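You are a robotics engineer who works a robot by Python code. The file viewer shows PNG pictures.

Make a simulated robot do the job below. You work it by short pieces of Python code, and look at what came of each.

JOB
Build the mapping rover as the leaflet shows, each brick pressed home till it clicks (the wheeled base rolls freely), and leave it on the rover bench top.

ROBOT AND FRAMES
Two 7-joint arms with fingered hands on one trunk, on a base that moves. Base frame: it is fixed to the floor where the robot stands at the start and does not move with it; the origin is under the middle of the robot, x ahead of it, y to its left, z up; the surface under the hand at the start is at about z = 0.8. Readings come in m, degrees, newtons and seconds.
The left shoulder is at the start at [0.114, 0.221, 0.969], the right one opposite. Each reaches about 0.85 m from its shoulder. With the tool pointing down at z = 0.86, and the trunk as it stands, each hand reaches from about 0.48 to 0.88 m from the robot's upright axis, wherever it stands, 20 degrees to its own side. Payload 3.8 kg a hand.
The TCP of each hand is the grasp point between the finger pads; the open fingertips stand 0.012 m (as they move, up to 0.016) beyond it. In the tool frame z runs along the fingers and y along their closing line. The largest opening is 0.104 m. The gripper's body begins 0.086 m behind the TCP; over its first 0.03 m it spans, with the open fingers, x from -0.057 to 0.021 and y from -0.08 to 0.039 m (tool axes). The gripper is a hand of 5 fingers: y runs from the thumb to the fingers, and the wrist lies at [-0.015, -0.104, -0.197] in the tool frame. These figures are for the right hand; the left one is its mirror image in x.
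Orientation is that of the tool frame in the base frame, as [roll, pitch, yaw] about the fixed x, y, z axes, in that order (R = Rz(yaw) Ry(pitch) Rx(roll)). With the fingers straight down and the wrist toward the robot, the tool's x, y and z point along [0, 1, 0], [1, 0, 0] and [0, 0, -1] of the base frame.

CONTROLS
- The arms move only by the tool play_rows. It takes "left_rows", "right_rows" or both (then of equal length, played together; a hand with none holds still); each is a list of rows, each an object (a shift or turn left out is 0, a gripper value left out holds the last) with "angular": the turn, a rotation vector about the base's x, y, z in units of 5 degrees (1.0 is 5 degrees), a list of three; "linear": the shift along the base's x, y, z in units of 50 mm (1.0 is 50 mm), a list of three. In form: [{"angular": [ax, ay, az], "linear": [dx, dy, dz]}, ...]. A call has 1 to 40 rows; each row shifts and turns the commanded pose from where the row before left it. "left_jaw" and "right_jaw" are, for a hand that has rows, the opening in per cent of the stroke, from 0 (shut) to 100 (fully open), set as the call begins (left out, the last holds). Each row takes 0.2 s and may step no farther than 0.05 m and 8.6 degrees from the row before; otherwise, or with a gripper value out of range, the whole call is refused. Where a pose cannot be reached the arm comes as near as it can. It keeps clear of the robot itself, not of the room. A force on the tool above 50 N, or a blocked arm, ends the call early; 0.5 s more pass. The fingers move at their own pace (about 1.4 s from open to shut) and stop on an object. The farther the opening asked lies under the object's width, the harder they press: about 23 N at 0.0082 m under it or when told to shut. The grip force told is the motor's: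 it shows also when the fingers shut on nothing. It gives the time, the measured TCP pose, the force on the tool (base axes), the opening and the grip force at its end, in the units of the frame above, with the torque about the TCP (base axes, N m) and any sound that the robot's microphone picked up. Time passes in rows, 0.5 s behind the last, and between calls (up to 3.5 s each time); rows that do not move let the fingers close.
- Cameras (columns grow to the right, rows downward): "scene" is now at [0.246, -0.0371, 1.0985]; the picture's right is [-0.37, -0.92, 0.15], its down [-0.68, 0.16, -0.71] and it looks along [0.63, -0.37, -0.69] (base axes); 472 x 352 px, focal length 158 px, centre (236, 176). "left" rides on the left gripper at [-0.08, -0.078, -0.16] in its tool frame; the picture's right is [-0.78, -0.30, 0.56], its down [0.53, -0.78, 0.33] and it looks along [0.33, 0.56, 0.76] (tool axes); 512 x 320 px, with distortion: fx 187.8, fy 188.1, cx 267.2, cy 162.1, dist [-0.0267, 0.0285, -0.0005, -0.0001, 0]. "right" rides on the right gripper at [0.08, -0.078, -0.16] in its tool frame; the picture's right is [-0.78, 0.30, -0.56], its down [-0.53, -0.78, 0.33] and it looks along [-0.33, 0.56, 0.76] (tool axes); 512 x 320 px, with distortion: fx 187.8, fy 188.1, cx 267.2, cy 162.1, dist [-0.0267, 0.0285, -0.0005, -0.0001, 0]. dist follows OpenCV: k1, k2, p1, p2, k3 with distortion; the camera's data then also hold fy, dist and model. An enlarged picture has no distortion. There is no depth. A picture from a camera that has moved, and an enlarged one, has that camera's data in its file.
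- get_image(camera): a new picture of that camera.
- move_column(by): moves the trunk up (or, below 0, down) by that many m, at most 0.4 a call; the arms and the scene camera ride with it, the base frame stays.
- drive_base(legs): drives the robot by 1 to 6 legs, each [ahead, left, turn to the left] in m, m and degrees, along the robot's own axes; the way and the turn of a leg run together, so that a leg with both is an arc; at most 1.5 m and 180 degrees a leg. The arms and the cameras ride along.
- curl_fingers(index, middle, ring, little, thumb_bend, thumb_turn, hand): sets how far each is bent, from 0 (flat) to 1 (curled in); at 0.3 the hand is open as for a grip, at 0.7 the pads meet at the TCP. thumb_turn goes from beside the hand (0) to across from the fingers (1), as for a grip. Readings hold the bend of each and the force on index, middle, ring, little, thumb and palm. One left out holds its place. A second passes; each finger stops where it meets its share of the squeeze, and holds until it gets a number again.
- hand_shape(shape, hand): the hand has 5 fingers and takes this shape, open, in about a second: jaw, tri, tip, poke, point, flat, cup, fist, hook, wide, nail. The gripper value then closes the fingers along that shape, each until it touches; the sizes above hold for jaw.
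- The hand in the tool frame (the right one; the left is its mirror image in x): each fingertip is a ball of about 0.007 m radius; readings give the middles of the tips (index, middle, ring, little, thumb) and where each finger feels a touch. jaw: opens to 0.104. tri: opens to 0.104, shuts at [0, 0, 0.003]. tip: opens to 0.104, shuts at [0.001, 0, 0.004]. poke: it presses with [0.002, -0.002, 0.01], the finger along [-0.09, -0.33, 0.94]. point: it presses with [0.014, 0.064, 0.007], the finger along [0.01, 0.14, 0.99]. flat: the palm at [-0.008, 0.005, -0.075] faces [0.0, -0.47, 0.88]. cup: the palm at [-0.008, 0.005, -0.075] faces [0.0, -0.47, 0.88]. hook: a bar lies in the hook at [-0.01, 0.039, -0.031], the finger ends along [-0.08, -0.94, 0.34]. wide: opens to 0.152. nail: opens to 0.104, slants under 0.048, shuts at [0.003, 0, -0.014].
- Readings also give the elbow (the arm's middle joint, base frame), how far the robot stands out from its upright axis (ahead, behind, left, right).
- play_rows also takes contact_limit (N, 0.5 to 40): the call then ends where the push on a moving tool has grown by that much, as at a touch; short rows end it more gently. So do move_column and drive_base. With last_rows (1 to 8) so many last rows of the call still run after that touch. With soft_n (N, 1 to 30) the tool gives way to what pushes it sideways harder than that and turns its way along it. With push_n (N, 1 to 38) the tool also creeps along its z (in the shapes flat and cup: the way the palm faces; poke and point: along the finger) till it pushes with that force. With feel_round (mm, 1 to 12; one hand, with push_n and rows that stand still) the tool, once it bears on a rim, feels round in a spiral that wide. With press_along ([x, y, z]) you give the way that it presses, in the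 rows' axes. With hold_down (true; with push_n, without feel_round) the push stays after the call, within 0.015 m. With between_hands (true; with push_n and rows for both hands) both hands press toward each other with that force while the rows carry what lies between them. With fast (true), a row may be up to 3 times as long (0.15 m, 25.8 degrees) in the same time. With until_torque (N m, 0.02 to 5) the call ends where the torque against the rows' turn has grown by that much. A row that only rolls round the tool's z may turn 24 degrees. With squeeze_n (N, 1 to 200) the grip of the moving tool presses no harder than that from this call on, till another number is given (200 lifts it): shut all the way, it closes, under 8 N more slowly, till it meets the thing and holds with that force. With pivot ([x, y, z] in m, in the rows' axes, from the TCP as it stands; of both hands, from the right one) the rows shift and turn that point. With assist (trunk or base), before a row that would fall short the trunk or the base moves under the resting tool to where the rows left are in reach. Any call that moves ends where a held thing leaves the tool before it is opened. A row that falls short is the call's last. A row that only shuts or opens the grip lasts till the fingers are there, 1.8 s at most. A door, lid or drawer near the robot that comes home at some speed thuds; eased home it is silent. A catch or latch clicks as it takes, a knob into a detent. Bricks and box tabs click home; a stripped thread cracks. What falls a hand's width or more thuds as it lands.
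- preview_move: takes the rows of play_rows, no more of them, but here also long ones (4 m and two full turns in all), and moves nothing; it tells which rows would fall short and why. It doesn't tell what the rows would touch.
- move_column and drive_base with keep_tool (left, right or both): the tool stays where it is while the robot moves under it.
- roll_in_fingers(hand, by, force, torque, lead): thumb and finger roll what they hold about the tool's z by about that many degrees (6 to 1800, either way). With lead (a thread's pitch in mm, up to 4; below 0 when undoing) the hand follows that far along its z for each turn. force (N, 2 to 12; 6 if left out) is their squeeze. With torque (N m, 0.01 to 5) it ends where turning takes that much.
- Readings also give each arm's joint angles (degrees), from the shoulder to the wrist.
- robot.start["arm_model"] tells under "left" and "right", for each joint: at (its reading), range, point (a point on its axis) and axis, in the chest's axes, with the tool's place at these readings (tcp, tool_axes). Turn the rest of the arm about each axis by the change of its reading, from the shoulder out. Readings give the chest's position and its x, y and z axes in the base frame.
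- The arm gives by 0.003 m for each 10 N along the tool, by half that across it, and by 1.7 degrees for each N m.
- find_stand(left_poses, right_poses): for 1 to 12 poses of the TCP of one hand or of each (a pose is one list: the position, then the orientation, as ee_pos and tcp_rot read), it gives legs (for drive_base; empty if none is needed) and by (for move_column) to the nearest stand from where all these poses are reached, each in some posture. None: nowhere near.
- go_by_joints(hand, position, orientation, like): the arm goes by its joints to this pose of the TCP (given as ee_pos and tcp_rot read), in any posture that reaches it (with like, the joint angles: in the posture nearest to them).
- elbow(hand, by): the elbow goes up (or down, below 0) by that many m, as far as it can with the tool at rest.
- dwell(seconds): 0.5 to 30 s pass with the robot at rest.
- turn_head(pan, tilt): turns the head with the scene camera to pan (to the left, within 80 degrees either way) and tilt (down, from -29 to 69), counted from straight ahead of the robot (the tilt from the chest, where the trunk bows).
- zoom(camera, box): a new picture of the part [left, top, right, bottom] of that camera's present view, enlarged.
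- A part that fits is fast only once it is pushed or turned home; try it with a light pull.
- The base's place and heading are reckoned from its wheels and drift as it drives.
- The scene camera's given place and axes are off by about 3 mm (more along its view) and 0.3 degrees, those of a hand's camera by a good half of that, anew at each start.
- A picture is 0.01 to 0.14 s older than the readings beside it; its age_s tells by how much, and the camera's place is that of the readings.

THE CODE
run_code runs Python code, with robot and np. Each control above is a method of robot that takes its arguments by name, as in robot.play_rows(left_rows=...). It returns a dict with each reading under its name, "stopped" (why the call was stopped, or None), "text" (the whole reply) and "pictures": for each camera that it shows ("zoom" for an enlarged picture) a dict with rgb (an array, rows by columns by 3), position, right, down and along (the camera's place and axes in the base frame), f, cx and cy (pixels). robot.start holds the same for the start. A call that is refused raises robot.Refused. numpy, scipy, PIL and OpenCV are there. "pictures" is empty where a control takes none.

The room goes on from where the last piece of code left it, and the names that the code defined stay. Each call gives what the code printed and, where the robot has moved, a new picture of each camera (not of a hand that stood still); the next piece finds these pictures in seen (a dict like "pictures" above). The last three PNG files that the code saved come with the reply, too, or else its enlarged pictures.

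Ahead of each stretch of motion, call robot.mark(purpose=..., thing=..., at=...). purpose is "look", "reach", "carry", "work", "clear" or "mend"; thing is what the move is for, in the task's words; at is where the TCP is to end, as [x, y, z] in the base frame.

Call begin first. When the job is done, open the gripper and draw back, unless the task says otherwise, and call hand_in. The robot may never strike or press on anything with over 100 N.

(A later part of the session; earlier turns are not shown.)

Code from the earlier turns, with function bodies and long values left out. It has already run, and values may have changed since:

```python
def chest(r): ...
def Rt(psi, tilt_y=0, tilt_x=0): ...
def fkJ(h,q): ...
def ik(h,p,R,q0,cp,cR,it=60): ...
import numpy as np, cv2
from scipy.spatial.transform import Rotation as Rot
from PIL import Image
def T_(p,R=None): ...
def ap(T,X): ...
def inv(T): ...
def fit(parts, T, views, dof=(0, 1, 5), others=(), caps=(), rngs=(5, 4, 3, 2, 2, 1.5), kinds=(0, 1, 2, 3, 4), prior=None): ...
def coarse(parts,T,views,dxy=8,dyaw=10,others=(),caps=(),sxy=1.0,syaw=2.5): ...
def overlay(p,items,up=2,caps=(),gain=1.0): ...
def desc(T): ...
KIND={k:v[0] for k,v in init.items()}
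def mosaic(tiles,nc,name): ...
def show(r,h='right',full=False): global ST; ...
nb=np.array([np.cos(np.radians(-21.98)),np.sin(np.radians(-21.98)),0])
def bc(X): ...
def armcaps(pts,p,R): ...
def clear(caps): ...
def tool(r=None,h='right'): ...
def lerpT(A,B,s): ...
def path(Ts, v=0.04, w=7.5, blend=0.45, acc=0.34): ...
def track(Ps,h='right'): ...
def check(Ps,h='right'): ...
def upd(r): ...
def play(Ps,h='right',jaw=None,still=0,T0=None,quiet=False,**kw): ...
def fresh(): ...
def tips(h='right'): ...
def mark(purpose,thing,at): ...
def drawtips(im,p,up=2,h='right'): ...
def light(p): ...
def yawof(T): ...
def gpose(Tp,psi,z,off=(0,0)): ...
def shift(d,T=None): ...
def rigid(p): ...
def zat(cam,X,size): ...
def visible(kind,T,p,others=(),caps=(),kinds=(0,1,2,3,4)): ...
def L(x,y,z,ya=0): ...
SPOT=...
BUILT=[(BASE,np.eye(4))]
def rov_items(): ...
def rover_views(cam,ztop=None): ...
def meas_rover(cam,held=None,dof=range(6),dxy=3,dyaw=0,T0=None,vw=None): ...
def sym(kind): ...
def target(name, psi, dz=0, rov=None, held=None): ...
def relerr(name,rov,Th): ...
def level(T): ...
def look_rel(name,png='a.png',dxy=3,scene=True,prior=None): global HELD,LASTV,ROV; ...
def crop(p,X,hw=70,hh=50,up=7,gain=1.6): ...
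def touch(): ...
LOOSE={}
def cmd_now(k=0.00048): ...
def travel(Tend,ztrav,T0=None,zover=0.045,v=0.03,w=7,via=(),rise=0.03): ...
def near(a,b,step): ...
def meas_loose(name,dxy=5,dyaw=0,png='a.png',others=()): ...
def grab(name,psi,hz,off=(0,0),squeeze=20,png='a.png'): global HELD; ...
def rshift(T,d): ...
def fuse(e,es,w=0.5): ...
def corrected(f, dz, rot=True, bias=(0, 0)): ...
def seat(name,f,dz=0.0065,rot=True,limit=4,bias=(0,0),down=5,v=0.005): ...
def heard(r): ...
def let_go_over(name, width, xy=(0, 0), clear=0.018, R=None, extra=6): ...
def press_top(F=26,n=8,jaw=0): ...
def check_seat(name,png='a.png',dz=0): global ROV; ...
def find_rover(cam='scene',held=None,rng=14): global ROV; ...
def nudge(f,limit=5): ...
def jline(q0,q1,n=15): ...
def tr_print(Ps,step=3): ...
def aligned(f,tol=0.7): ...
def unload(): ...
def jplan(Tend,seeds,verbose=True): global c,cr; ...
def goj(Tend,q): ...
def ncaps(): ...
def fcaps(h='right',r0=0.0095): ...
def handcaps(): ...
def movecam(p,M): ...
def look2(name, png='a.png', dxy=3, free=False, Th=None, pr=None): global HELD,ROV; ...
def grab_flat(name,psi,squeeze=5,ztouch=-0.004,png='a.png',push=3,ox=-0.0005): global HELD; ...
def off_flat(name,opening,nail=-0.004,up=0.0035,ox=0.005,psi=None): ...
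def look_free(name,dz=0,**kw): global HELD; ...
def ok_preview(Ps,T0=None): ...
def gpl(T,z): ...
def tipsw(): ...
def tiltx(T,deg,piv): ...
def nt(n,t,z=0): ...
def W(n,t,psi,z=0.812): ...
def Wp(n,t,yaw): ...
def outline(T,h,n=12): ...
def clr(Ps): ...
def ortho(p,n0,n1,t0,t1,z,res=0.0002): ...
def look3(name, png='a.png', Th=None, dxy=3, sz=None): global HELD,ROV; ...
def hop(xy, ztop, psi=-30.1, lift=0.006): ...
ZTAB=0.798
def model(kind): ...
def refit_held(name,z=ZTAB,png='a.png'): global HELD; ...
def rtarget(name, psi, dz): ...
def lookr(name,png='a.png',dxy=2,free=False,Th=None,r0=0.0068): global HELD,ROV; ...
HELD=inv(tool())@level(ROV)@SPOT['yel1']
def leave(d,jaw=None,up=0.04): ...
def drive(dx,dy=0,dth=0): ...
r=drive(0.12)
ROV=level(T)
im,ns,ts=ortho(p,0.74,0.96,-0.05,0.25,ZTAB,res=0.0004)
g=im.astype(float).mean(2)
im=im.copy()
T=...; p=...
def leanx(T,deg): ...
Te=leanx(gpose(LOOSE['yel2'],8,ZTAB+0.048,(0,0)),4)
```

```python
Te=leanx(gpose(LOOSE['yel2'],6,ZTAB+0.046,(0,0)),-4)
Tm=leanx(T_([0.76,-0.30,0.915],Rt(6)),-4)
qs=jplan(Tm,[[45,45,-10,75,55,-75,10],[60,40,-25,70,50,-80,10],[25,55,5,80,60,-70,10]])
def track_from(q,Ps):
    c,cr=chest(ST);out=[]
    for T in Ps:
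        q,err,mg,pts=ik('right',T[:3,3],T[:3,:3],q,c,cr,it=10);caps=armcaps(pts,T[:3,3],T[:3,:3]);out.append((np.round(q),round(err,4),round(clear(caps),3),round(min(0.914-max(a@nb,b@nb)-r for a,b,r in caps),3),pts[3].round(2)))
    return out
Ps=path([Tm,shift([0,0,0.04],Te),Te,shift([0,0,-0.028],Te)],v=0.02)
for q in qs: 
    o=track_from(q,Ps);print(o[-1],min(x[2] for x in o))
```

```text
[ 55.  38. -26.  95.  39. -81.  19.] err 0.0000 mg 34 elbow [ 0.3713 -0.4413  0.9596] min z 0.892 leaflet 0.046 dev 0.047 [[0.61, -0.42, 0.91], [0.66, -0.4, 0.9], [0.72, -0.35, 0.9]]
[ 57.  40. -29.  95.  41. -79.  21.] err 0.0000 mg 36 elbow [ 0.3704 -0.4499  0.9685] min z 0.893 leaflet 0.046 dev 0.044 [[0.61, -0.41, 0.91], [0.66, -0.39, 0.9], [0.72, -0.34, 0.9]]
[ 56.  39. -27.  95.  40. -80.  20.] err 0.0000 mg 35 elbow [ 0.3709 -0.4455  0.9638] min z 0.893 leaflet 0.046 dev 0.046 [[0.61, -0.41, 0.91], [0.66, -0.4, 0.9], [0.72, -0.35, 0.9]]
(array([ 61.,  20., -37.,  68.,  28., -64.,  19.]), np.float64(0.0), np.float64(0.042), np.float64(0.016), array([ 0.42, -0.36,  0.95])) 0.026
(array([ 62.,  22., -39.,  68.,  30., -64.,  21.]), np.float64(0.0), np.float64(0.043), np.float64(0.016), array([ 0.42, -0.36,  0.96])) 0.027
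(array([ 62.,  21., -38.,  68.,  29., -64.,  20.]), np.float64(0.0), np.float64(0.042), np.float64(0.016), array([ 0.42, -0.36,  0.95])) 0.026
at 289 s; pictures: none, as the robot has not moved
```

```python
c,cr=chest(ST)
print([(np.round(a,2).tolist(),np.round(b,2).tolist(),r_) for a,b,r_ in armcaps(ik('right',Te[:3,3],Te[:3,:3],[61,20,-37,68,28,-64,19],c,cr,it=10)[3],Te[:3,3],Te[:3,:3])])
def rovclear(caps):
    zt=max(T[2,3]+model(k)['h']+0.0043 for k,T in BUILT);P=ap(level(ROV),[(x,y,zt) for x in(-0.03,0,0.04) for y in(-.03,0,.03)]);m=9
    for a,b,r_ in caps:
        S=np.array(a)+np.linspace(0,1,30)[:,None]*(np.array(b)-a);m=min(m,np.linalg.norm(S[:,None]-P[None],axis=2).min()-r_)
    return m
def swing(T,q,n=8,step=12):
    # postures along the elbow's circle
    c,cr=chest(ST);q=np.array(q,float);out=[]
    for i in range(n):
        q,err,mg,pts=ik('right',T[:3,3],T[:3,:3],q,c,cr,it=10);caps=armcaps(pts,T[:3,3],T[:3,:3]);out.append(q.copy())
        print(i,np.round(q),'err %.3f mg %.0f'%(err,mg),'elbow',pts[3].round(3),'leaf %.3f rover %.3f'%(clear(caps),rovclear(caps[:2])))
        J=fkJ('right',q)[2];N=np.linalg.svd(J)[2][-1]
        q2=q+N*2;p2=ik('right',T[:3,3],T[:3,:3],q2,c,cr,it=10)[3]
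        q=q+N*step*np.sign(p2[3][2]-pts[3][2])
    return out
Tg=shift([0,0,-0.028],Te);Q=swing(Tg,[61,20,-37,68,28,-64,19],9,14)
```

```text
[([0.18, -0.27, 1.11], [0.42, -0.36, 0.96], 0.06), ([0.42, -0.36, 0.96], [0.72, -0.24, 1.03], 0.055), ([0.72, -0.24, 1.03], [0.82, -0.24, 0.93], 0.048), ([0.74, -0.15, 1.0], [0.74, -0.2, 1.01], 0.03)]
0 [ 61.  20. -37.  68.  28. -64.  19.] err 0.000 mg 43 elbow [ 0.415 -0.358  0.952] leaf 0.042 rover 0.021
1 [ 65.  25. -46.  68.  34. -62.  24.] err 0.000 mg 48 elbow [ 0.42  -0.375  0.97 ] leaf 0.045 rover 0.039
2 [ 70.  28. -56.  68.  40. -59.  29.] err 0.000 mg 51 elbow [ 0.425 -0.389  0.989] leaf 0.046 rover 0.058
3 [ 75.  31. -66.  68.  45. -55.  33.] err 0.000 mg 54 elbow [ 0.429 -0.399  1.01 ] leaf 0.047 rover 0.078
4 [ 81.  32. -76.  68.  50. -52.  37.] err 0.000 mg 55 elbow [ 0.434 -0.405  1.032] leaf 0.045 rover 0.099
5 [ 87.  33. -87.  68.  56. -48.  41.] err 0.000 mg 56 elbow [ 0.438 -0.408  1.054] leaf 0.043 rover 0.119
6 [ 93.  33. -97.  68.  61. -44.  44.] err 0.000 mg 50 elbow [ 0.443 -0.408  1.076] leaf 0.041 rover 0.135
7 [  99.   32. -107.   68.   66.  -40.   47.] err 0.000 mg 40 elbow [ 0.447 -0.404  1.097] leaf 0.039 rover 0.150
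8 [ 105.   30. -117.   68.   71.  -36.   50.] err 0.000 mg 30 elbow [ 0.451 -0.396  1.119] leaf 0.035 rover 0.164
at 289 s; pictures: none, as the robot has not moved
```

```python
Tm=leanx(T_([0.775,-0.335,0.915],Rt(2)),-4)
Ps=path([Tm,shift([0,-0.01,0.045],Te),Te],v=0.02,acc=0.3)
back=track_from(Q[4],Ps[::-1]+[Tm]);qm=back[-1][0];print(qm,[x[2] for x in back],[x[3] for x in back])
qs=jplan(Tm,[qm])
```

```text
[ 85.  57. -71.  90.  60. -61.  34.] [np.float64(0.038), np.float64(0.038), np.float64(0.038), np.float64(0.042), np.float64(0.051), np.float64(0.059), np.float64(0.068), np.float64(0.075), np.float64(0.077), np.float64(0.077), np.float64(0.078), np.float64(0.078)] [np.float64(0.016), np.float64(0.016), np.float64(0.015), np.float64(0.014), np.float64(0.015), np.float64(0.018), np.float64(0.02), np.float64(0.023), np.float64(0.025), np.float64(0.028), np.float64(0.029), np.float64(0.03)]
[ 85.  57. -71.  90.  60. -61.  34.] err 0.0000 mg 54 elbow [ 0.3649 -0.5017  1.0721] min z 0.898 leaflet 0.044 dev 0.037 [[0.62, -0.38, 0.91], [0.67, -0.34, 0.9], [0.73, -0.32, 0.9]]
at 289 s; pictures: none, as the robot has not moved
```

```python
Tm=leanx(T_([0.765,-0.365,0.92],Rt(2)),-4)
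Ps=path([Tm,shift([-0.005,-0.012,0.05],Te),Te],v=0.022,acc=0.3)
qm=track_from(Q[4],Ps[::-1]+[Tm])[-1][0];qs=jplan(Tm,[qm])
r=goj(Tm,qs[0])
Ps=path([tool(),shift([-0.005,-0.012,0.05],Te),Te],v=0.022,acc=0.3);check(Ps)
if ok_preview(Ps):
    r=play(Ps,jaw=30/104*100);print(ST['right_joint angles'],ST['right_elbow'],tips()[[0,4]])
    T=meas_loose('yel2',dxy=6)
```

```text
[ 85.  61. -70.  91.  63. -60.  31.] err 0.0000 mg 53 elbow [ 0.3473 -0.5153  1.0764] min z 0.905 leaflet 0.053 dev 0.039 [[0.61, -0.38, 0.92], [0.67, -0.35, 0.91], [0.73, -0.34, 0.91]]
t 293.7 pos [0.7637, -0.3653, 0.92] rot [176.1, -0.1, 92.1] F [-0.2, 0.8, 1.1] open 0.0 grip 9.6 [0.0, 0.1, 0.1, 0.1, 0.1, 0.0] stopped None []
[82.1, 60.8, -66.0, 91.7, 61.8, -61.5, 30.3] [0.3485, -0.5141, 1.0705]
rows 12 leaflet 0.038 wall 0.020 elbow z>=1.04 joint margin 53 ik err 0.0000 end q [ 82.  33. -72.  70.  50. -56.  35.]
t 296.9 pos [0.8354, -0.2157, 0.845] rot [176.0, 0.1, 96.0] F [0.3, 0.6, 0.9] open 0.0287 grip 0.0 [0.1, 0.0, 0.1, 0.0, 0.1, 0.0] stopped None ["right joints allow a turn about the tool's z of: [80.0, -60.0]"]
[81.3, 32.8, -71.4, 70.2, 50.0, -56.7, 35.1] [0.4346, -0.4085, 1.0336] [[-0.0001  0.0218  0.0036]
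 [-0.0004 -0.0223  0.0028]]
fit [0.8367 -0.2151 0.7980] rpy[0.00 0.00 0.00] [(131, 0.56)] moved [1.1 1.9 0. ] in tool [0.0006 -0.0019 0.0470] rpy[179.68 -3.99 96.01]
at 297 s; pictures: scene, right, a.png
```

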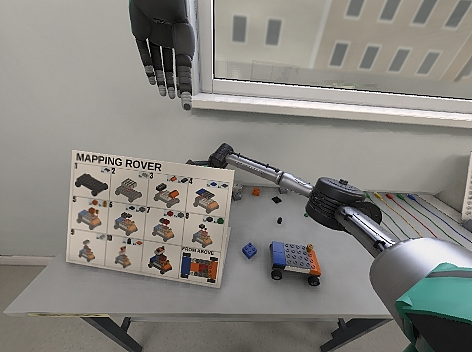

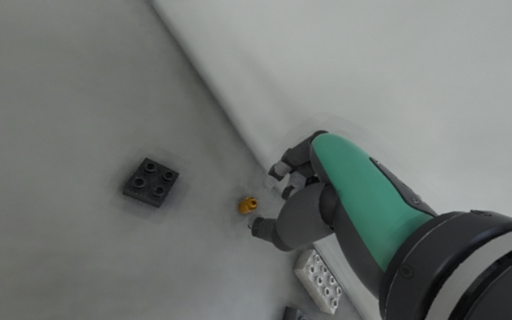

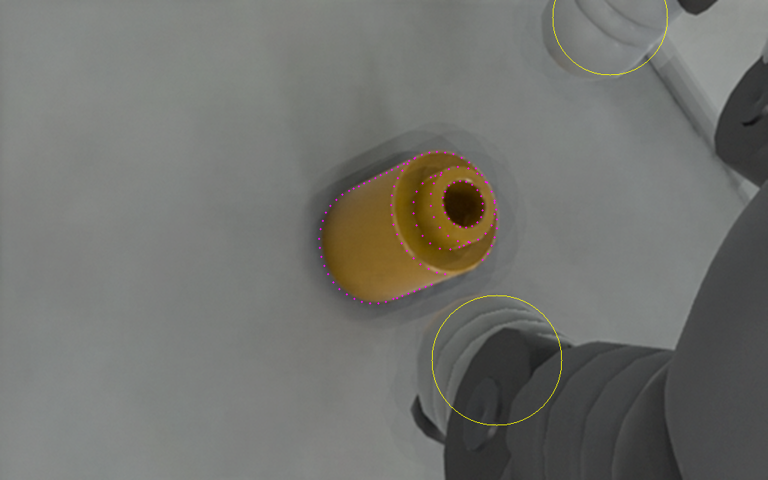

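```python
def note(n,dxy=6):
    k=KIND[n];p=zat('right',LOOSE[n][:3,3]+[0,0,0.008],0.1 if max(k[1:])>2 else 0.07);caps=fcaps()
    T=coarse(k,LOOSE[n],[p],dxy,0 if k[1]==1 else 3,(),caps)[0];T1,i1,_=fit(k,T,[p],dof=(0,1) if k[1]==1 else (0,1,5),caps=caps);print(n,desc(T1),i1);LOOSE[n]=T1
note('black22')
def grab2(name,psi,hz,off=(0,0),squeeze=20,lean=0,png='a.png'):
    # off: where the part's axis is to lie in the tool frame
    global HELD
    T=LOOSE[name];G1=leanx(gpose(T,psi,T[2,3]+hz,(-off[0],-off[1])),lean)
    r=play(path([tool(),shift([0,0,0.016],G1),G1],v=0.008,acc=0.45),contact_limit=5)
    if r['stopped']: return False
    d=G1[:3,3]-tool()[:3,3];print('off by',np.round(d*1e3,1))
    r=play([shift(d*0.9)] if np.abs(d).max()>0.0007 else [tool()],jaw=0,squeeze_n=squeeze,still=1);touch();print(tips()[[0,1,4]])
    fresh();HELD=inv(tool())@T;refit_held(name,T[2,3],png);return True
ok=grab2('yel2',6,0.0187,off=(0.0004,-0.001),squeeze=14,lean=-4)
```

```text
black22 [0.7999 -0.1231 0.7980] rpy[0.00 0.00 9.76] [(351, 0.7)]
t 298.6 pos [0.8392, -0.2166, 0.8151] rot [176.0, 0.1, 96.1] F [-0.1, 0.0, 0.7] open 0.0287 grip 0.0 [0.1, 0.1, 0.0, 0.0, 0.1, 0.0] stopped None ["right joints allow a turn about the tool's z of: [70.0, -60.0]"]
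off by [-1.6  1.2  1.6]
t 299.5 pos [0.8373, -0.2153, 0.8173] rot [176.0, 0.1, 96.0] F [-0.6, -0.2, 0.2] open 0.0108 grip 7.8 [1.7, 0.0, 0.0, 0.0, 1.5, 0.0] stopped None ["right joints allow a turn about the tool's z of: [80.0, -60.0]"]
['right_torque: [-0.03, 0.01, 0.03]', 'right_touch: [[-0.0001, 0.0059, 0.0042], -, -, -, [0.0001, -0.0103, 0.0033]]']
[[ 0.0016  0.0107  0.0048]
 [-0.0092 -0.004  -0.0467]
 [ 0.0003 -0.0174  0.0031]]
in tool [0.0004 -0.0037 0.0191] rpy[-179.25 -3.97 96.02] [(94, 0.65)]
at 299 s; pictures: scene, right, a.png
```

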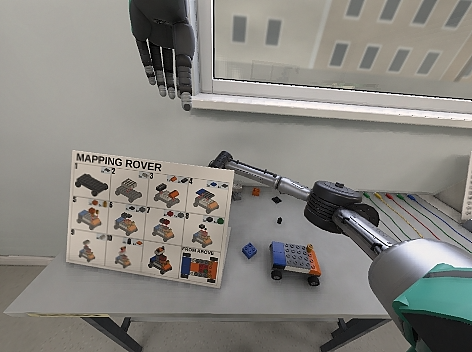

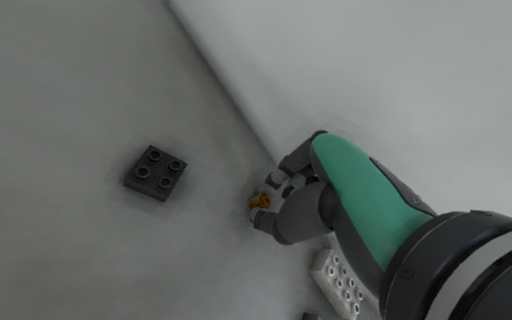

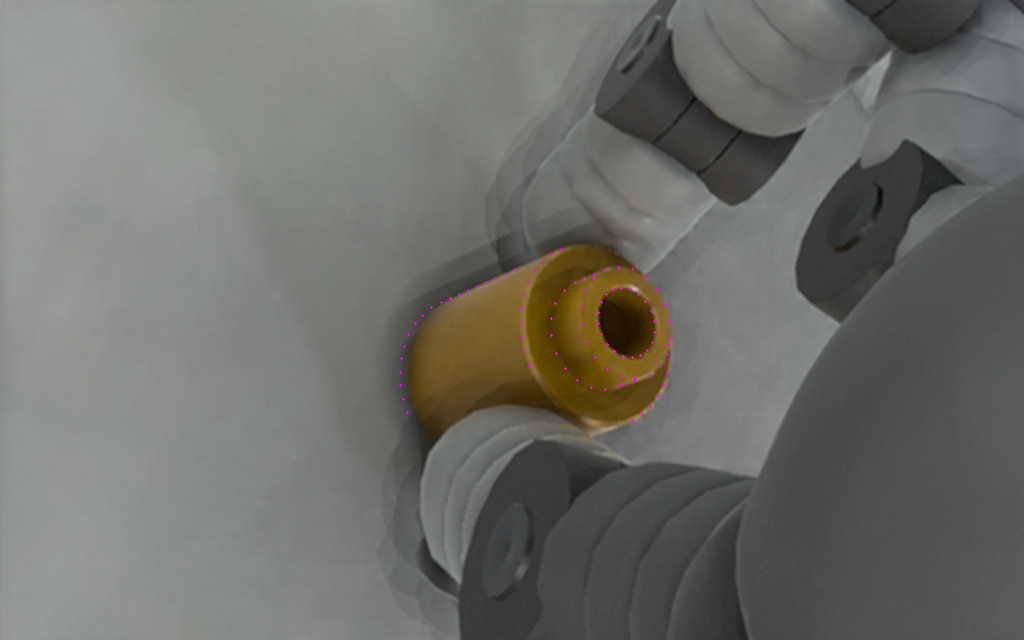

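```python
def check2(Ps):
    check(Ps);tr=track(Ps);print('arm over rover %.3f'%min(rovclear(armcaps(t[3],T[:3,3],T[:3,:3])[:2]) for t,T in zip(tr,Ps)),'elbow end',tr[-1][3][3].round(2))
Te=rtarget('yel2',105,0.012);T0=tool();print(desc(Te))
V1=shift([-0.004,-0.008,0.06],T0);V2=leanx(T_([0.74,-0.36,0.92],Rt(6)),-4);V3=leanx(T_([0.56,-0.42,0.93],Rt(50)),-4)
Ps=path([T0,V1,V2,V3,shift([0,0,0.04],Te),Te],v=0.03,w=7.5,blend=0.42,acc=0.22);check2(Ps);print(ok_preview(Ps));tr_print(Ps,3)
```

```text
[0.3894 -0.3826 0.8803] rpy[176.13 1.16 -165.00]
rows 26 leaflet 0.038 wall 0.020 elbow z>=1.03 joint margin 17 ik err 0.0000 end q [ 74. 111. -77. 127. 133. -77. -99.]
arm over rover 0.096 elbow end [ 0.12 -0.56  1.15]
True
   [ 0.836  -0.2178  0.8362] [ 81.  33. -73.  70.  50. -55.  36.] [ 0.4343 -0.4077  1.0328] 0.04
   [ 0.8108 -0.2561  0.8861] [ 83.  42. -70.  81.  54. -60.  34.] [ 0.4122 -0.4498  1.0508] 0.056
   [ 0.7619 -0.3242  0.9087] [ 82.  58. -67.  93.  61. -61.  30.] [ 0.3575 -0.5069  1.0635] 0.06
   [ 0.6926 -0.374   0.922 ] [ 78.  76. -64. 104.  78. -55.  12.] [ 0.2819 -0.5502  1.0847] 0.074
   [ 0.6106 -0.4021  0.9269] [ 74.  92. -63. 111. 106. -52. -24.] [ 0.2074 -0.5671  1.1146] 0.162
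   [ 0.5321 -0.4102  0.9276] [ 75. 102. -67. 114. 127. -60. -57.] [ 0.1591 -0.5657  1.1364] 0.171
   [ 0.4631 -0.3989  0.9245] [ 76. 108. -70. 119. 135. -71. -78.] [ 0.1329 -0.5613  1.1456] 0.175
   [ 0.3984 -0.3846  0.9137] [ 77. 112. -72. 126. 136. -80. -94.] [ 0.1139 -0.5563  1.1521] 0.185
   [ 0.3894 -0.3826  0.8803] [ 74. 111. -77. 127. 133. -77. -99.] [ 0.1179 -0.5574  1.1512] 0.187
at 299 s; pictures: scene
```

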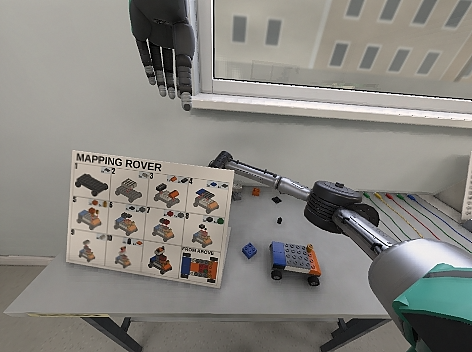

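```python
mark('carry','second yellow round brick',Te[:3,3])
r=play(Ps);print(ST['right_joint angles']);touch()
e=lookr('yel2',dxy=3)
```

```text
t 305.1 pos [0.3888, -0.3825, 0.8796] rot [175.7, 1.0, -164.9] F [-0.6, -0.6, 0.3] open 0.0119 grip 13.6 [12.9, 0.0, 0.0, 0.0, 12.8, 0.1] stopped None ["right joints allow a turn about the tool's z of: [60.0, -90.0]"]
[75.4, 110.8, -78.0, 126.4, 132.5, -77.4, -99.1]
['right_torque: [-0.05, 0.02, -0.01]', 'right_touch: [[0.0008, 0.0052, 0.0021], -, -, -, [0.0007, -0.0108, 0.003]]']
held [0.0020 -0.0053 0.0174] rpy[-179.09 -2.55 96.04] slid [ 1.7 -1.6 -1.7] | rover [0.4297 -0.3605 0.8279] rpy[-0.44 -0.50 -119.85] [(254, 0.5), (491, 0.6)] [(1979, 0.79)] scene-hand [ 1.1 -1.7  2. ]
err [ 3.73  0.85 14.13 -1.    1.69  0.  ] [(107, 0.36), (17, 0.24)]
at 305 s; pictures: scene, right, a.png
```

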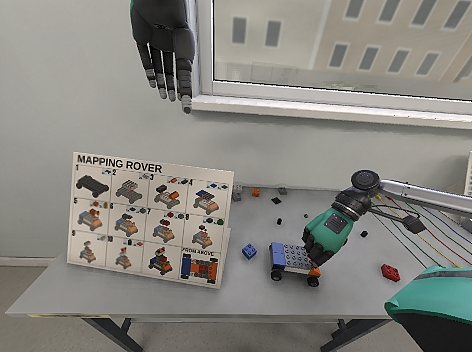

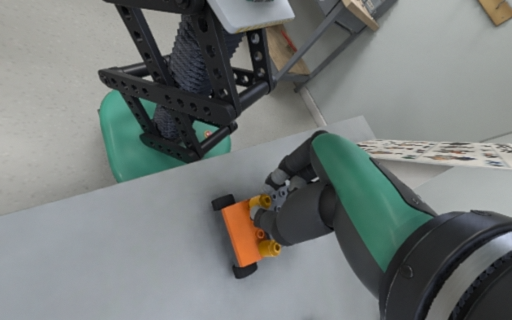

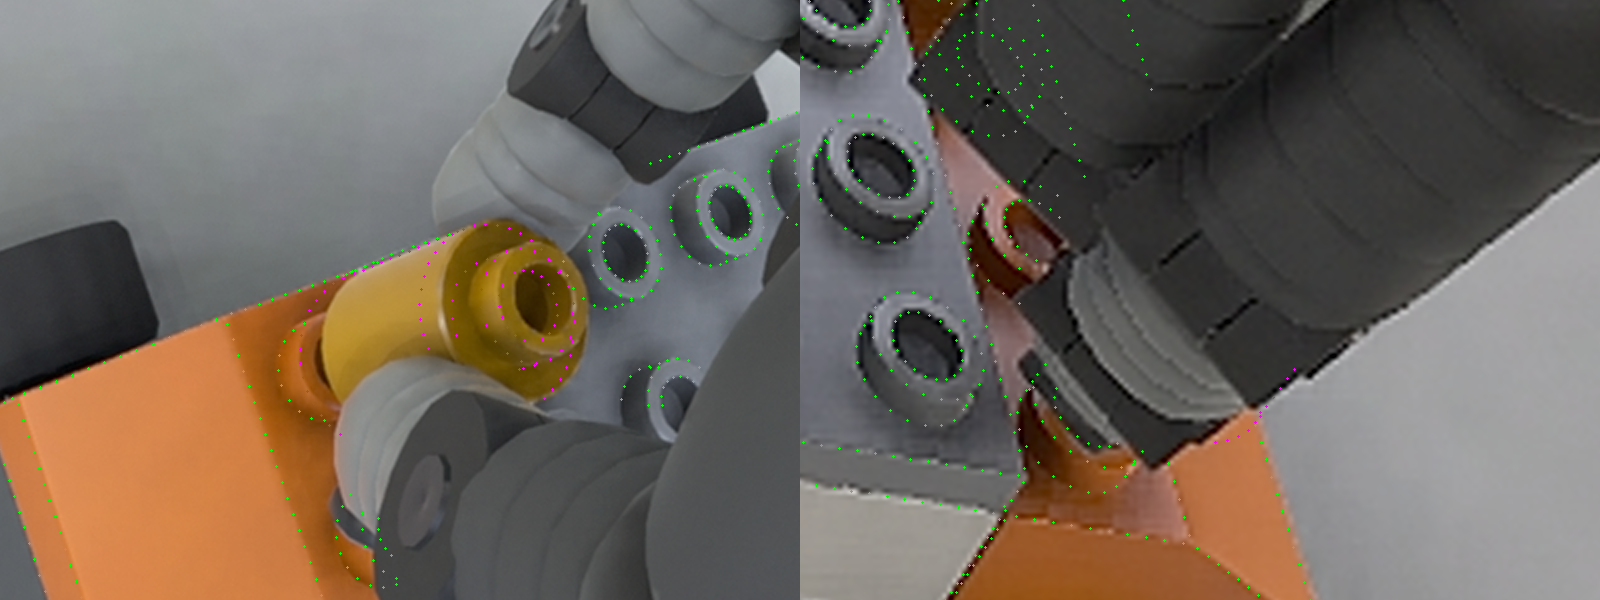

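```python
def lookh(name,Hh=None,png='a.png',r0=0.0068,zw=0.15,rdof=range(6),T0=None,dxy=3):
    # hand camera only; the part's depth along the tool is held near what it was
    global HELD,ROV
    fresh();k=KIND[name];Th=tool()@(HELD if Hh is None else Hh);caps=[(a,b,r_-0.0095+r0) for a,b,r_ in fcaps()]
    vw=rover_views('right')+[zat('right',ap(ROV,SPOT[name][:3,3]),0.08)]
    ph=zat('right',Th[:3,3]+[0,0,model(k)['h']*0.6],0.05 if k[1]==1 else 0.065 if max(k[1:])==2 else 0.1)
    T1=coarse(k,Th,[ph],2.5,0,(),caps,sxy=0.5)[0]
    T2,i2,_=fit(k,T1,[ph],dof=range(5) if k[1]==1 else range(6),caps=caps,prior=np.array([0,0,zw,.015,.015,0]),rngs=(4,3,2,2,1.5))
    Tr=coarse(BUILT,ROV if T0 is None else T0,vw,dxy,0,[(k,T2)],fcaps())[0]
    Tr,ir,_=fit(BUILT,Tr,vw,dof=rdof,others=[(k,T2)],caps=fcaps(),rngs=(4,3,2,1.5),prior=np.array([0,0,0,.1,.1,0]))
    e=relerr(name,Tr,T2)
    if k[1]==1: e[3:5]=np.degrees([-(Tr[:3,:3].T@T2[:3,2])[1],(Tr[:3,:3].T@T2[:3,2])[0]]);e[5]=0
    H2=inv(tool())@T2;print('held',desc(H2),i2,'| rover',desc(Tr),ir);print('err',np.round(e,2));HELD=H2;ROV=Tr
    oth=[(a,Tr@b) for a,b in BUILT]
    if png: mosaic([overlay(ph,[(k,T2)]+oth,2,caps,1.3)[20:620,112:912],overlay(vw[1],[(k,T2)]+oth,2,caps,1.3)[20:620,112:912]],2,png)
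    return e
H0=T_([0.0004,-0.0037,0.0191],Rot.from_euler('xyz',[-179.25,-3.97,96.02],degrees=True).as_matrix())
e=lookh('yel2',H0,T0=level(ROV))
```

```text
held [-0.0008 -0.0023 0.0204] rpy[-179.22 -1.64 96.03] [(102, 0.69)] | rover [0.4297 -0.3603 0.8278] rpy[-0.42 -0.33 -119.94] [(261, 0.51), (501, 0.59), (257, 0.7)]
err [-0.45  0.68 11.72 -1.49  2.3   0.  ]
at 305 s; pictures: a.png
```

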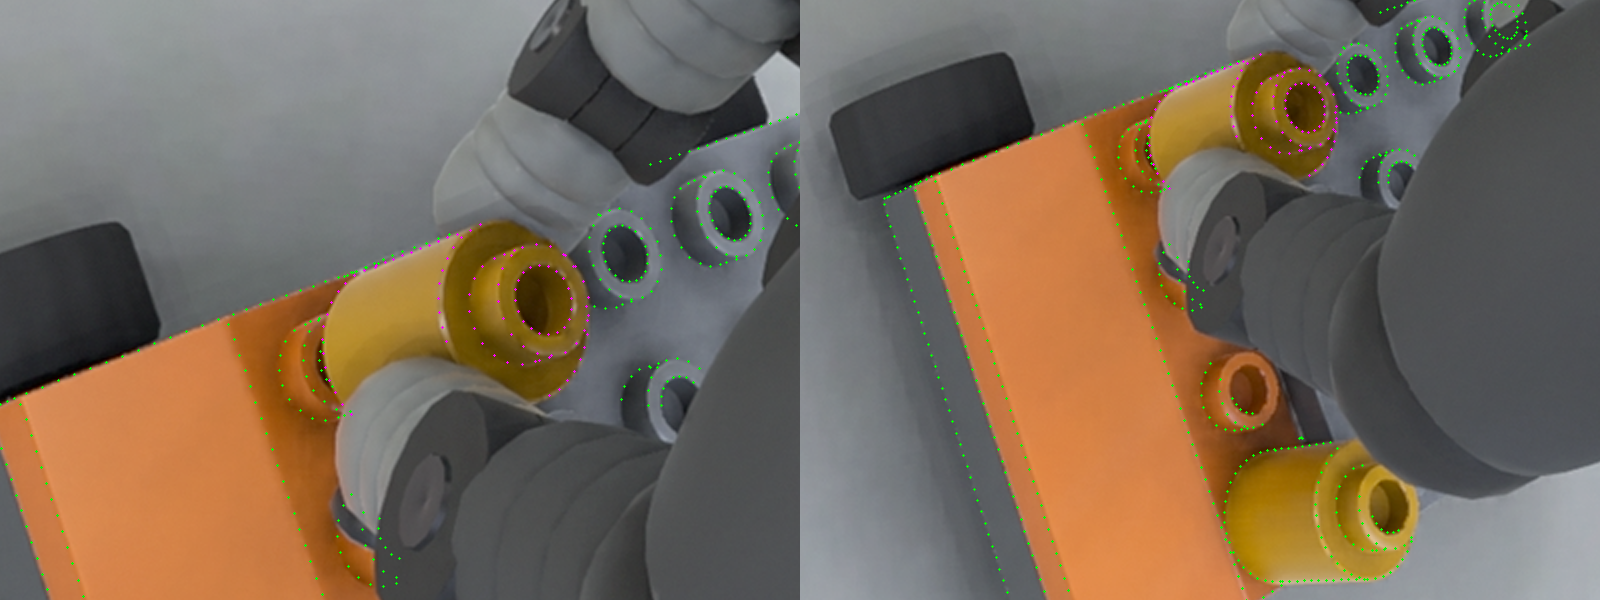

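```python
r=seat('yel2',e,dz=0.008,rot=[0.3,0.3,0],bias=(0.2,0),limit=3,down=5,v=0.004);print(heard(r))
e=lookh('yel2')
```

```text
t 307.4 pos [0.3878, -0.3835, 0.8722] rot [176.8, 1.0, -164.9] F [-0.5, 0.0, 1.1] open 0.0119 grip 14.4 [13.3, 0.0, 0.0, 0.0, 12.9, 0.1] stopped stopped in row 8 (right hand): the force on the tool changed by as much as was asked; the commanded pose now lies on the row's line, as far along as the tool got ["right joints allow a turn about the tool's z of: [60.0, -90.0]", "stopped in row 8 (right hand): the force on the tool changed by as much as was asked; the commanded pose now lies on the row's line, as far along as the tool got"]
['right_torque: [0.02, 0.02, -0.01]', 'right_touch: [[0.0009, 0.005, 0.0035], -, -, -, [0.0016, -0.0099, 0.0033]]']
False
held [-0.0010 -0.0019 0.0208] rpy[-179.46 -1.45 96.02] [(102, 0.68)] | rover [0.4299 -0.3613 0.8294] rpy[-0.26 -0.70 -119.83] [(228, 0.43), (424, 0.62), (247, 0.68)]
err [ 0.03 -0.04  2.19 -0.8   2.2   0.  ]
at 307 s; pictures: scene, right, a.png
```

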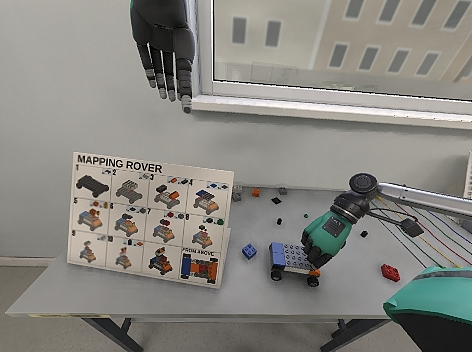

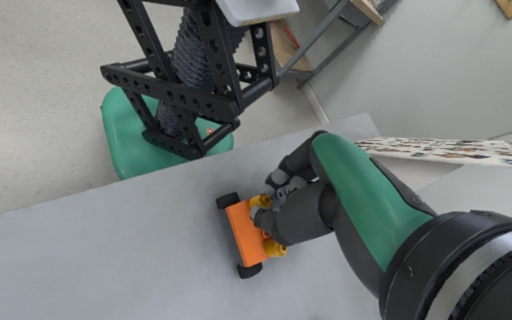

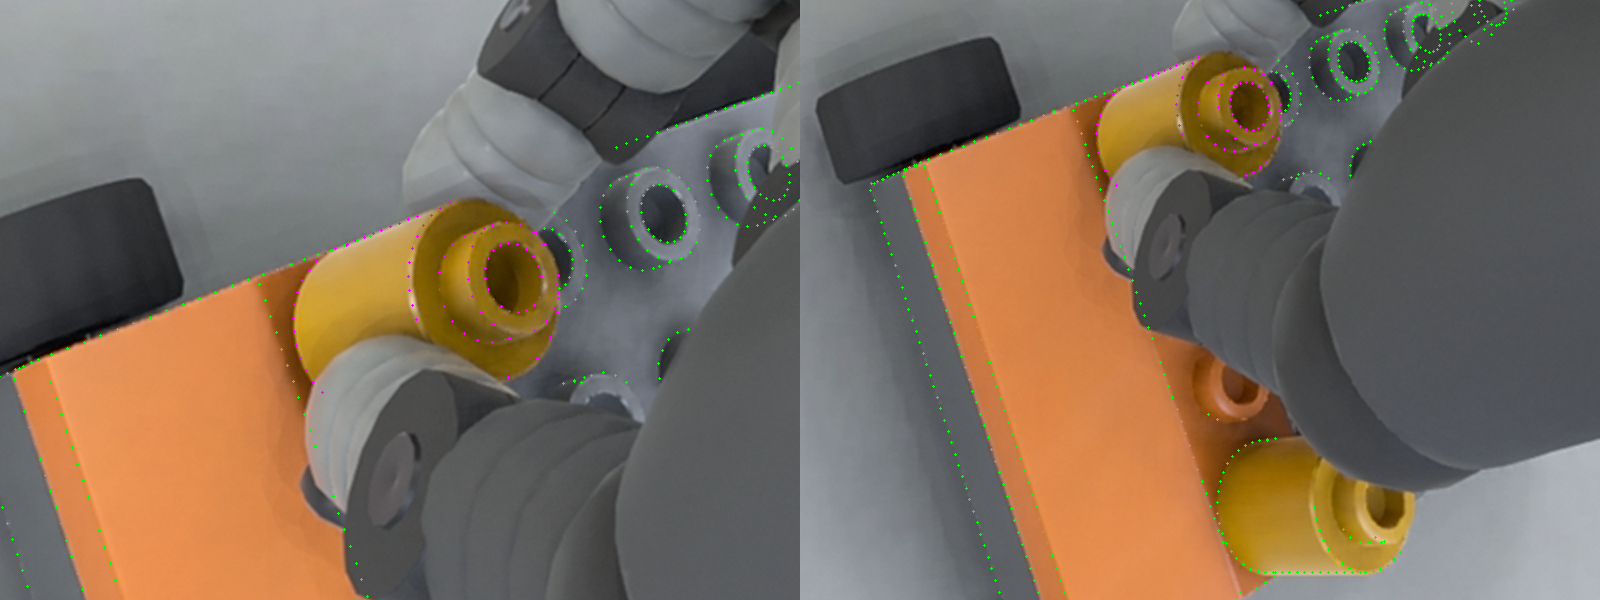

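```python
mark('work','second yellow round brick (press it home)',tool()[:3,3]-[0,0,0.003])
r=play([],still=6,push_n=11);touch();print(heard(r))
e=lookh('yel2')
```

```text
t 309.0 pos [0.3883, -0.3819, 0.8704] rot [176.7, 1.1, -165.0] F [0.2, -0.4, 10.9] open 0.0113 grip 14.3 [13.8, 0.0, 0.0, 0.0, 13.5, 0.1] stopped None ["right joints allow a turn about the tool's z of: [60.0, -120.0]"]
['right_mean force: [0.08, -0.05, 8.61]', 'right_torque: [0.05, -0.02, 0.01]', 'right_touch: [[-0.0007, 0.0057, 0.0041], -, -, -, [-0.0003, -0.0099, 0.0019]]']
False
held [-0.0017 -0.0011 0.0199] rpy[-179.92 0.33 96.02] [(108, 0.71)] | rover [0.4306 -0.3587 0.8287] rpy[-0.29 -0.59 -119.90] [(238, 0.42), (433, 0.61), (258, 0.7)]
err [-0.04  0.2   2.03 -1.53  3.91  0.  ]
at 309 s; pictures: scene, a.png
```

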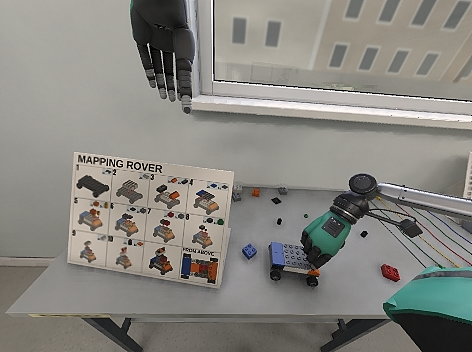

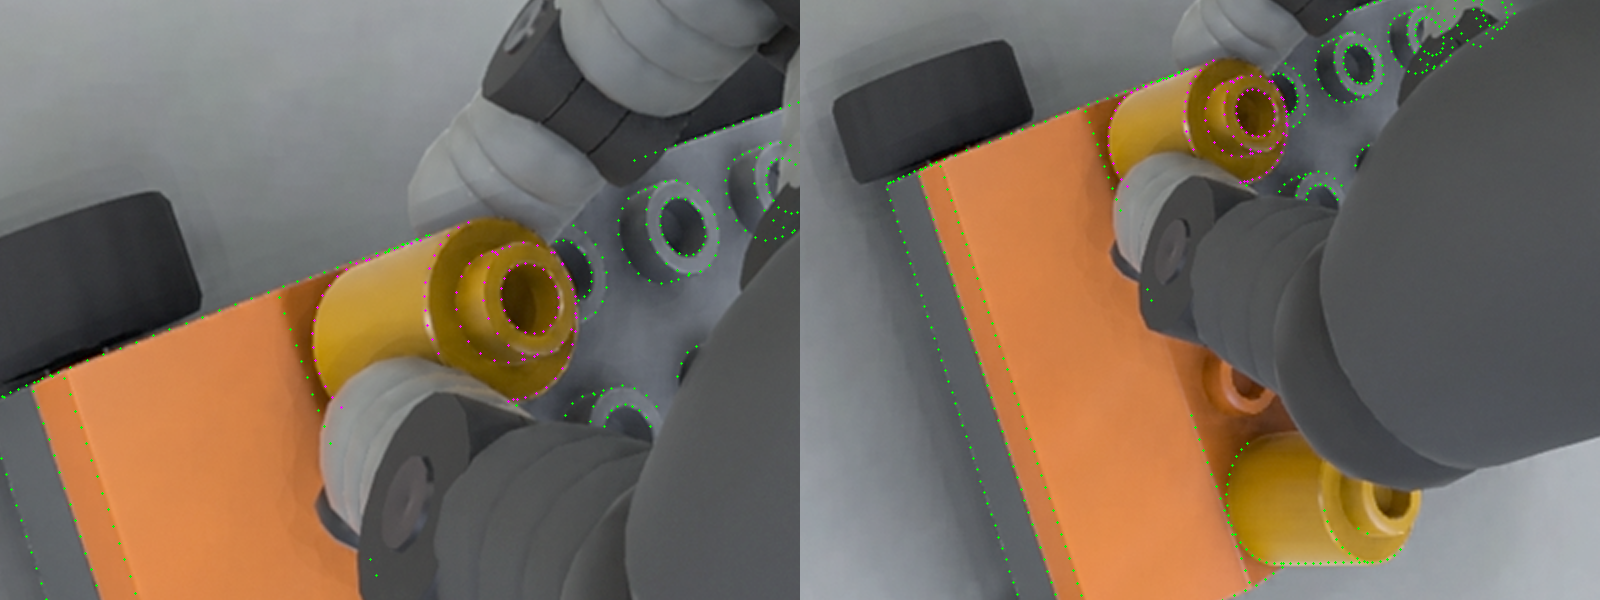

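```python
r=let_go_over('yel2',16,xy=(0,0),clear=0.019,R=Rt(100),extra=8)
e=lookh('yel2',inv(tool())@ROV@SPOT['yel2']@T_([0,0,0.002]),zw=0.03)
```

```text
t 310.8 pos [0.3903, -0.3817, 0.8924] rot [-179.9, -0.4, -170.2] F [-0.1, -0.2, 0.2] open 0.0266 grip 0.1 [0.0, 0.0, 0.1, 0.1, 0.0, 0.1] stopped None ["right joints allow a turn about the tool's z of: [50.0, -80.0]"]
held [-0.0022 0.0023 0.0415] rpy[-178.33 0.20 -50.27] [(141, 0.29)] | rover [0.4307 -0.3598 0.8295] rpy[-0.25 0.02 -119.94] [(561, 0.62), (753, 0.67), (554, 0.75)]
err [-3.8  -0.1   2.12  1.67 -0.55  0.  ]
at 311 s; pictures: scene, right, a.png
```

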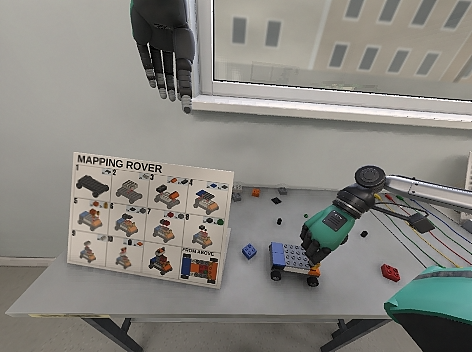

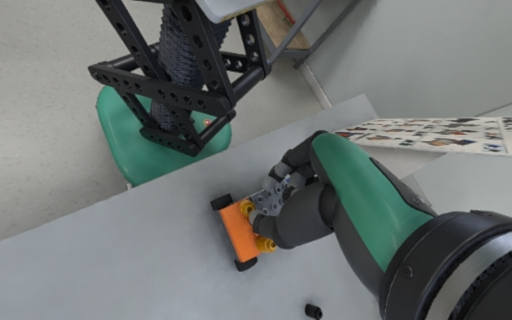

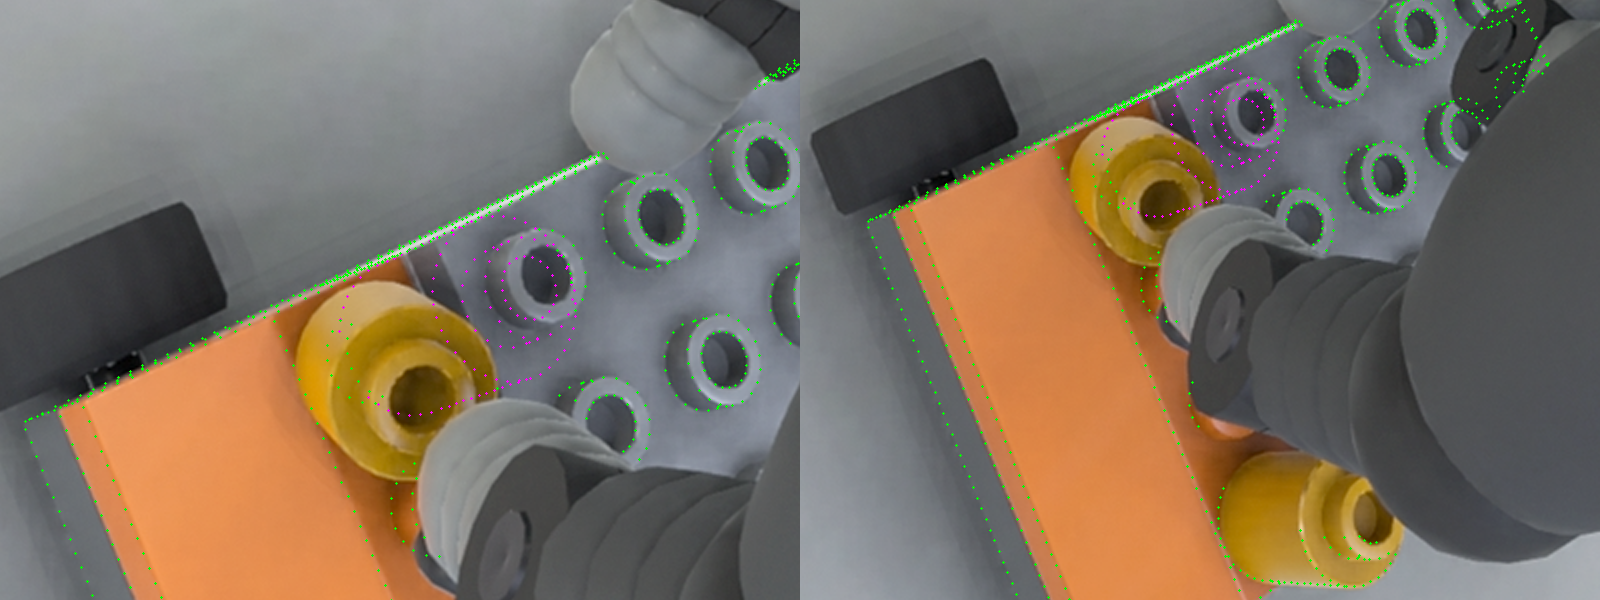

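```python
k=KIND['yel2'];caps=[(a,b,r_-0.0025) for a,b,r_ in fcaps()];S=ROV@SPOT['yel2']
ph=zat('right',S[:3,3]+[0,0,0.012],0.055);ps=zat('scene',S[:3,3]+[0,0,0.012],0.07);oth=rov_items()
best=[]
for rx in range(-35,11,5):
  for ry in range(5,41,5):
    for z in(0.002,0.004):
      T=S@T_([0.001,0.001,z],Rot.from_rotvec(np.radians([rx,ry,0])).as_matrix())
      T,s=coarse(k,T,[ph],3,0,oth,caps,sxy=1);best.append((s,rx,ry,T))
best.sort(key=lambda x:-x[0]);print([(round(b[0],3),b[1],b[2]) for b in best[:5]])
T2,i2,_=fit(k,best[0][3],[ph],dof=range(5),caps=caps,others=oth,prior=np.array([0,0,.1,0,0,0]),rngs=(4,3,2,2,1.5));E=inv(S)@T2
print(np.round(E[:3,3]*1e3,1),'axis',np.round(E[:3,2],3),np.degrees(np.arccos(E[2,2])),i2,'top in tool',ap(inv(tool())@T2,[0,0,0.0235]),tips()[[0,4]])
mosaic([overlay(ph,[(k,T2)],2,caps,1.3)[20:620,112:912],overlay(ps,[(k,T2)],2,caps,1.5)[50:650,72:872]],2,'a.png')
```

```text
[(0.144, -10, 20), (0.144, -10, 20), (0.129, -15, 20), (0.125, -5, 25), (0.125, -15, 20)]
[3.5 0.3 7.3] axis [0.381 0.132 0.915] 23.781709875831716 [(122, 0.81)] top in tool [ 0.0056 -0.0126  0.0149] [[-0.0003  0.0192  0.0047]
 [ 0.0004 -0.0197  0.0029]]
at 311 s; pictures: a.png
```

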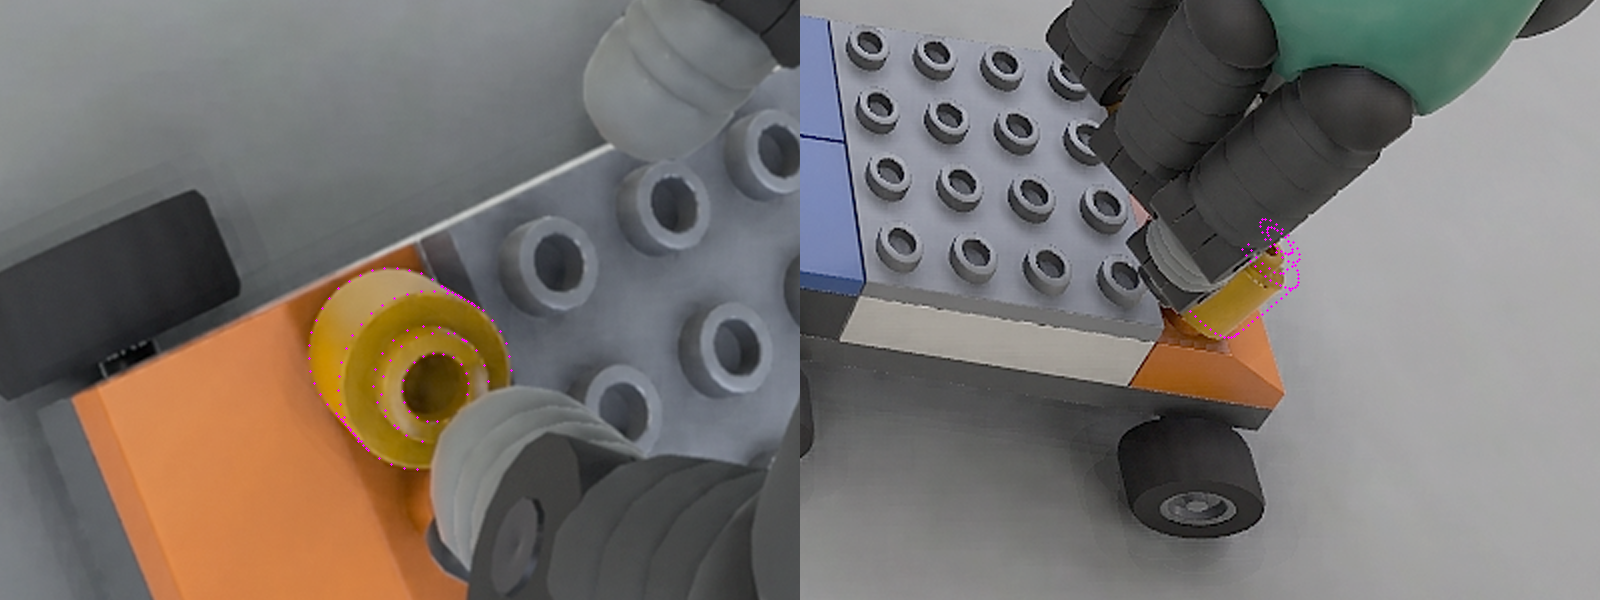

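```python
Ts,is_,vs_,cs=meas_rover('scene',(k,T2),dxy=3,T0=level(ROV));ps2=movecam(ps,ROV@inv(Ts))
T=T2.copy();d=T2[:3,3]-ph['position'];T[:3,3]+=d/abs(d[2])*0.0042
T3,i3,_=fit(k,T,[ph,ps2],dof=range(5),caps=caps+[(ap(tool(),[0,0.03,-0.02]),ap(tool(),[-0.03,0.03,-0.07]),0.016)],others=oth,prior=np.array([0,0,.1,0,0,0]),rngs=(3,2,2,1.5));E=inv(S)@T3
print(np.round(E[:3,3]*1e3,1),'axis',np.round(E[:3,2],3),np.degrees(np.arccos(E[2,2])),'dir',np.degrees(np.arctan2(E[1,2],E[0,2])),i3)
mosaic([overlay(ph,[(k,T3)],2,caps,1.3)[20:620,112:912],overlay(ps2,[(k,T3)],2,caps,1.5)[50:650,72:872]],2,'b.png')
psi=85
Gt=leanx(T_(ap(level(ROV),SPOT['yel2'][:3,3]+[-0.0002,0,0.0195+0.0036])-Rt(psi)@[0.0005,-0.0015,0],Rt(psi)),-3)
T0=tool();A=Gt.copy();A[2,3]=T0[2,3]+0.001
mark('mend','second yellow round brick (set it upright on its stud)',Gt[:3,3])
r=play([shift([0,0,0.001])]*2+path([shift([0,0,0.001]),A],v=0.004,w=5,acc=0.6),jaw=40/104*100);print(tips()[[0,4]])
fresh();ph=zat('right',S[:3,3]+[0,0,0.012],0.08);Image.fromarray(drawtips(overlay(ph,[(k,T3)],2,fcaps(),1.3),ph)).save('a.png')
print('top in tool',ap(inv(tool())@T3,[0,0,0.0192]))
```

```text
[1.6 0.5 3.1] axis [0.371 0.142 0.918] 23.39328051944207 dir 20.892737065398673 [(123, 0.63), (20, 0.8)]
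t 312.6 pos [0.3914, -0.3811, 0.8935] rot [177.3, 0.2, 174.9] F [0.1, 0.1, 0.7] open 0.0413 grip 0.1 [0.0, 0.0, 0.1, 0.0, 0.0, 0.0] stopped None ["right joints allow a turn about the tool's z of: [30.0, -100.0]"]
[[ 0.      0.0266  0.0035]
 [ 0.0005 -0.0281  0.0032]]
top in tool [ 0.002  -0.012   0.0234]
at 313 s; pictures: scene, right, b.png, a.png
```

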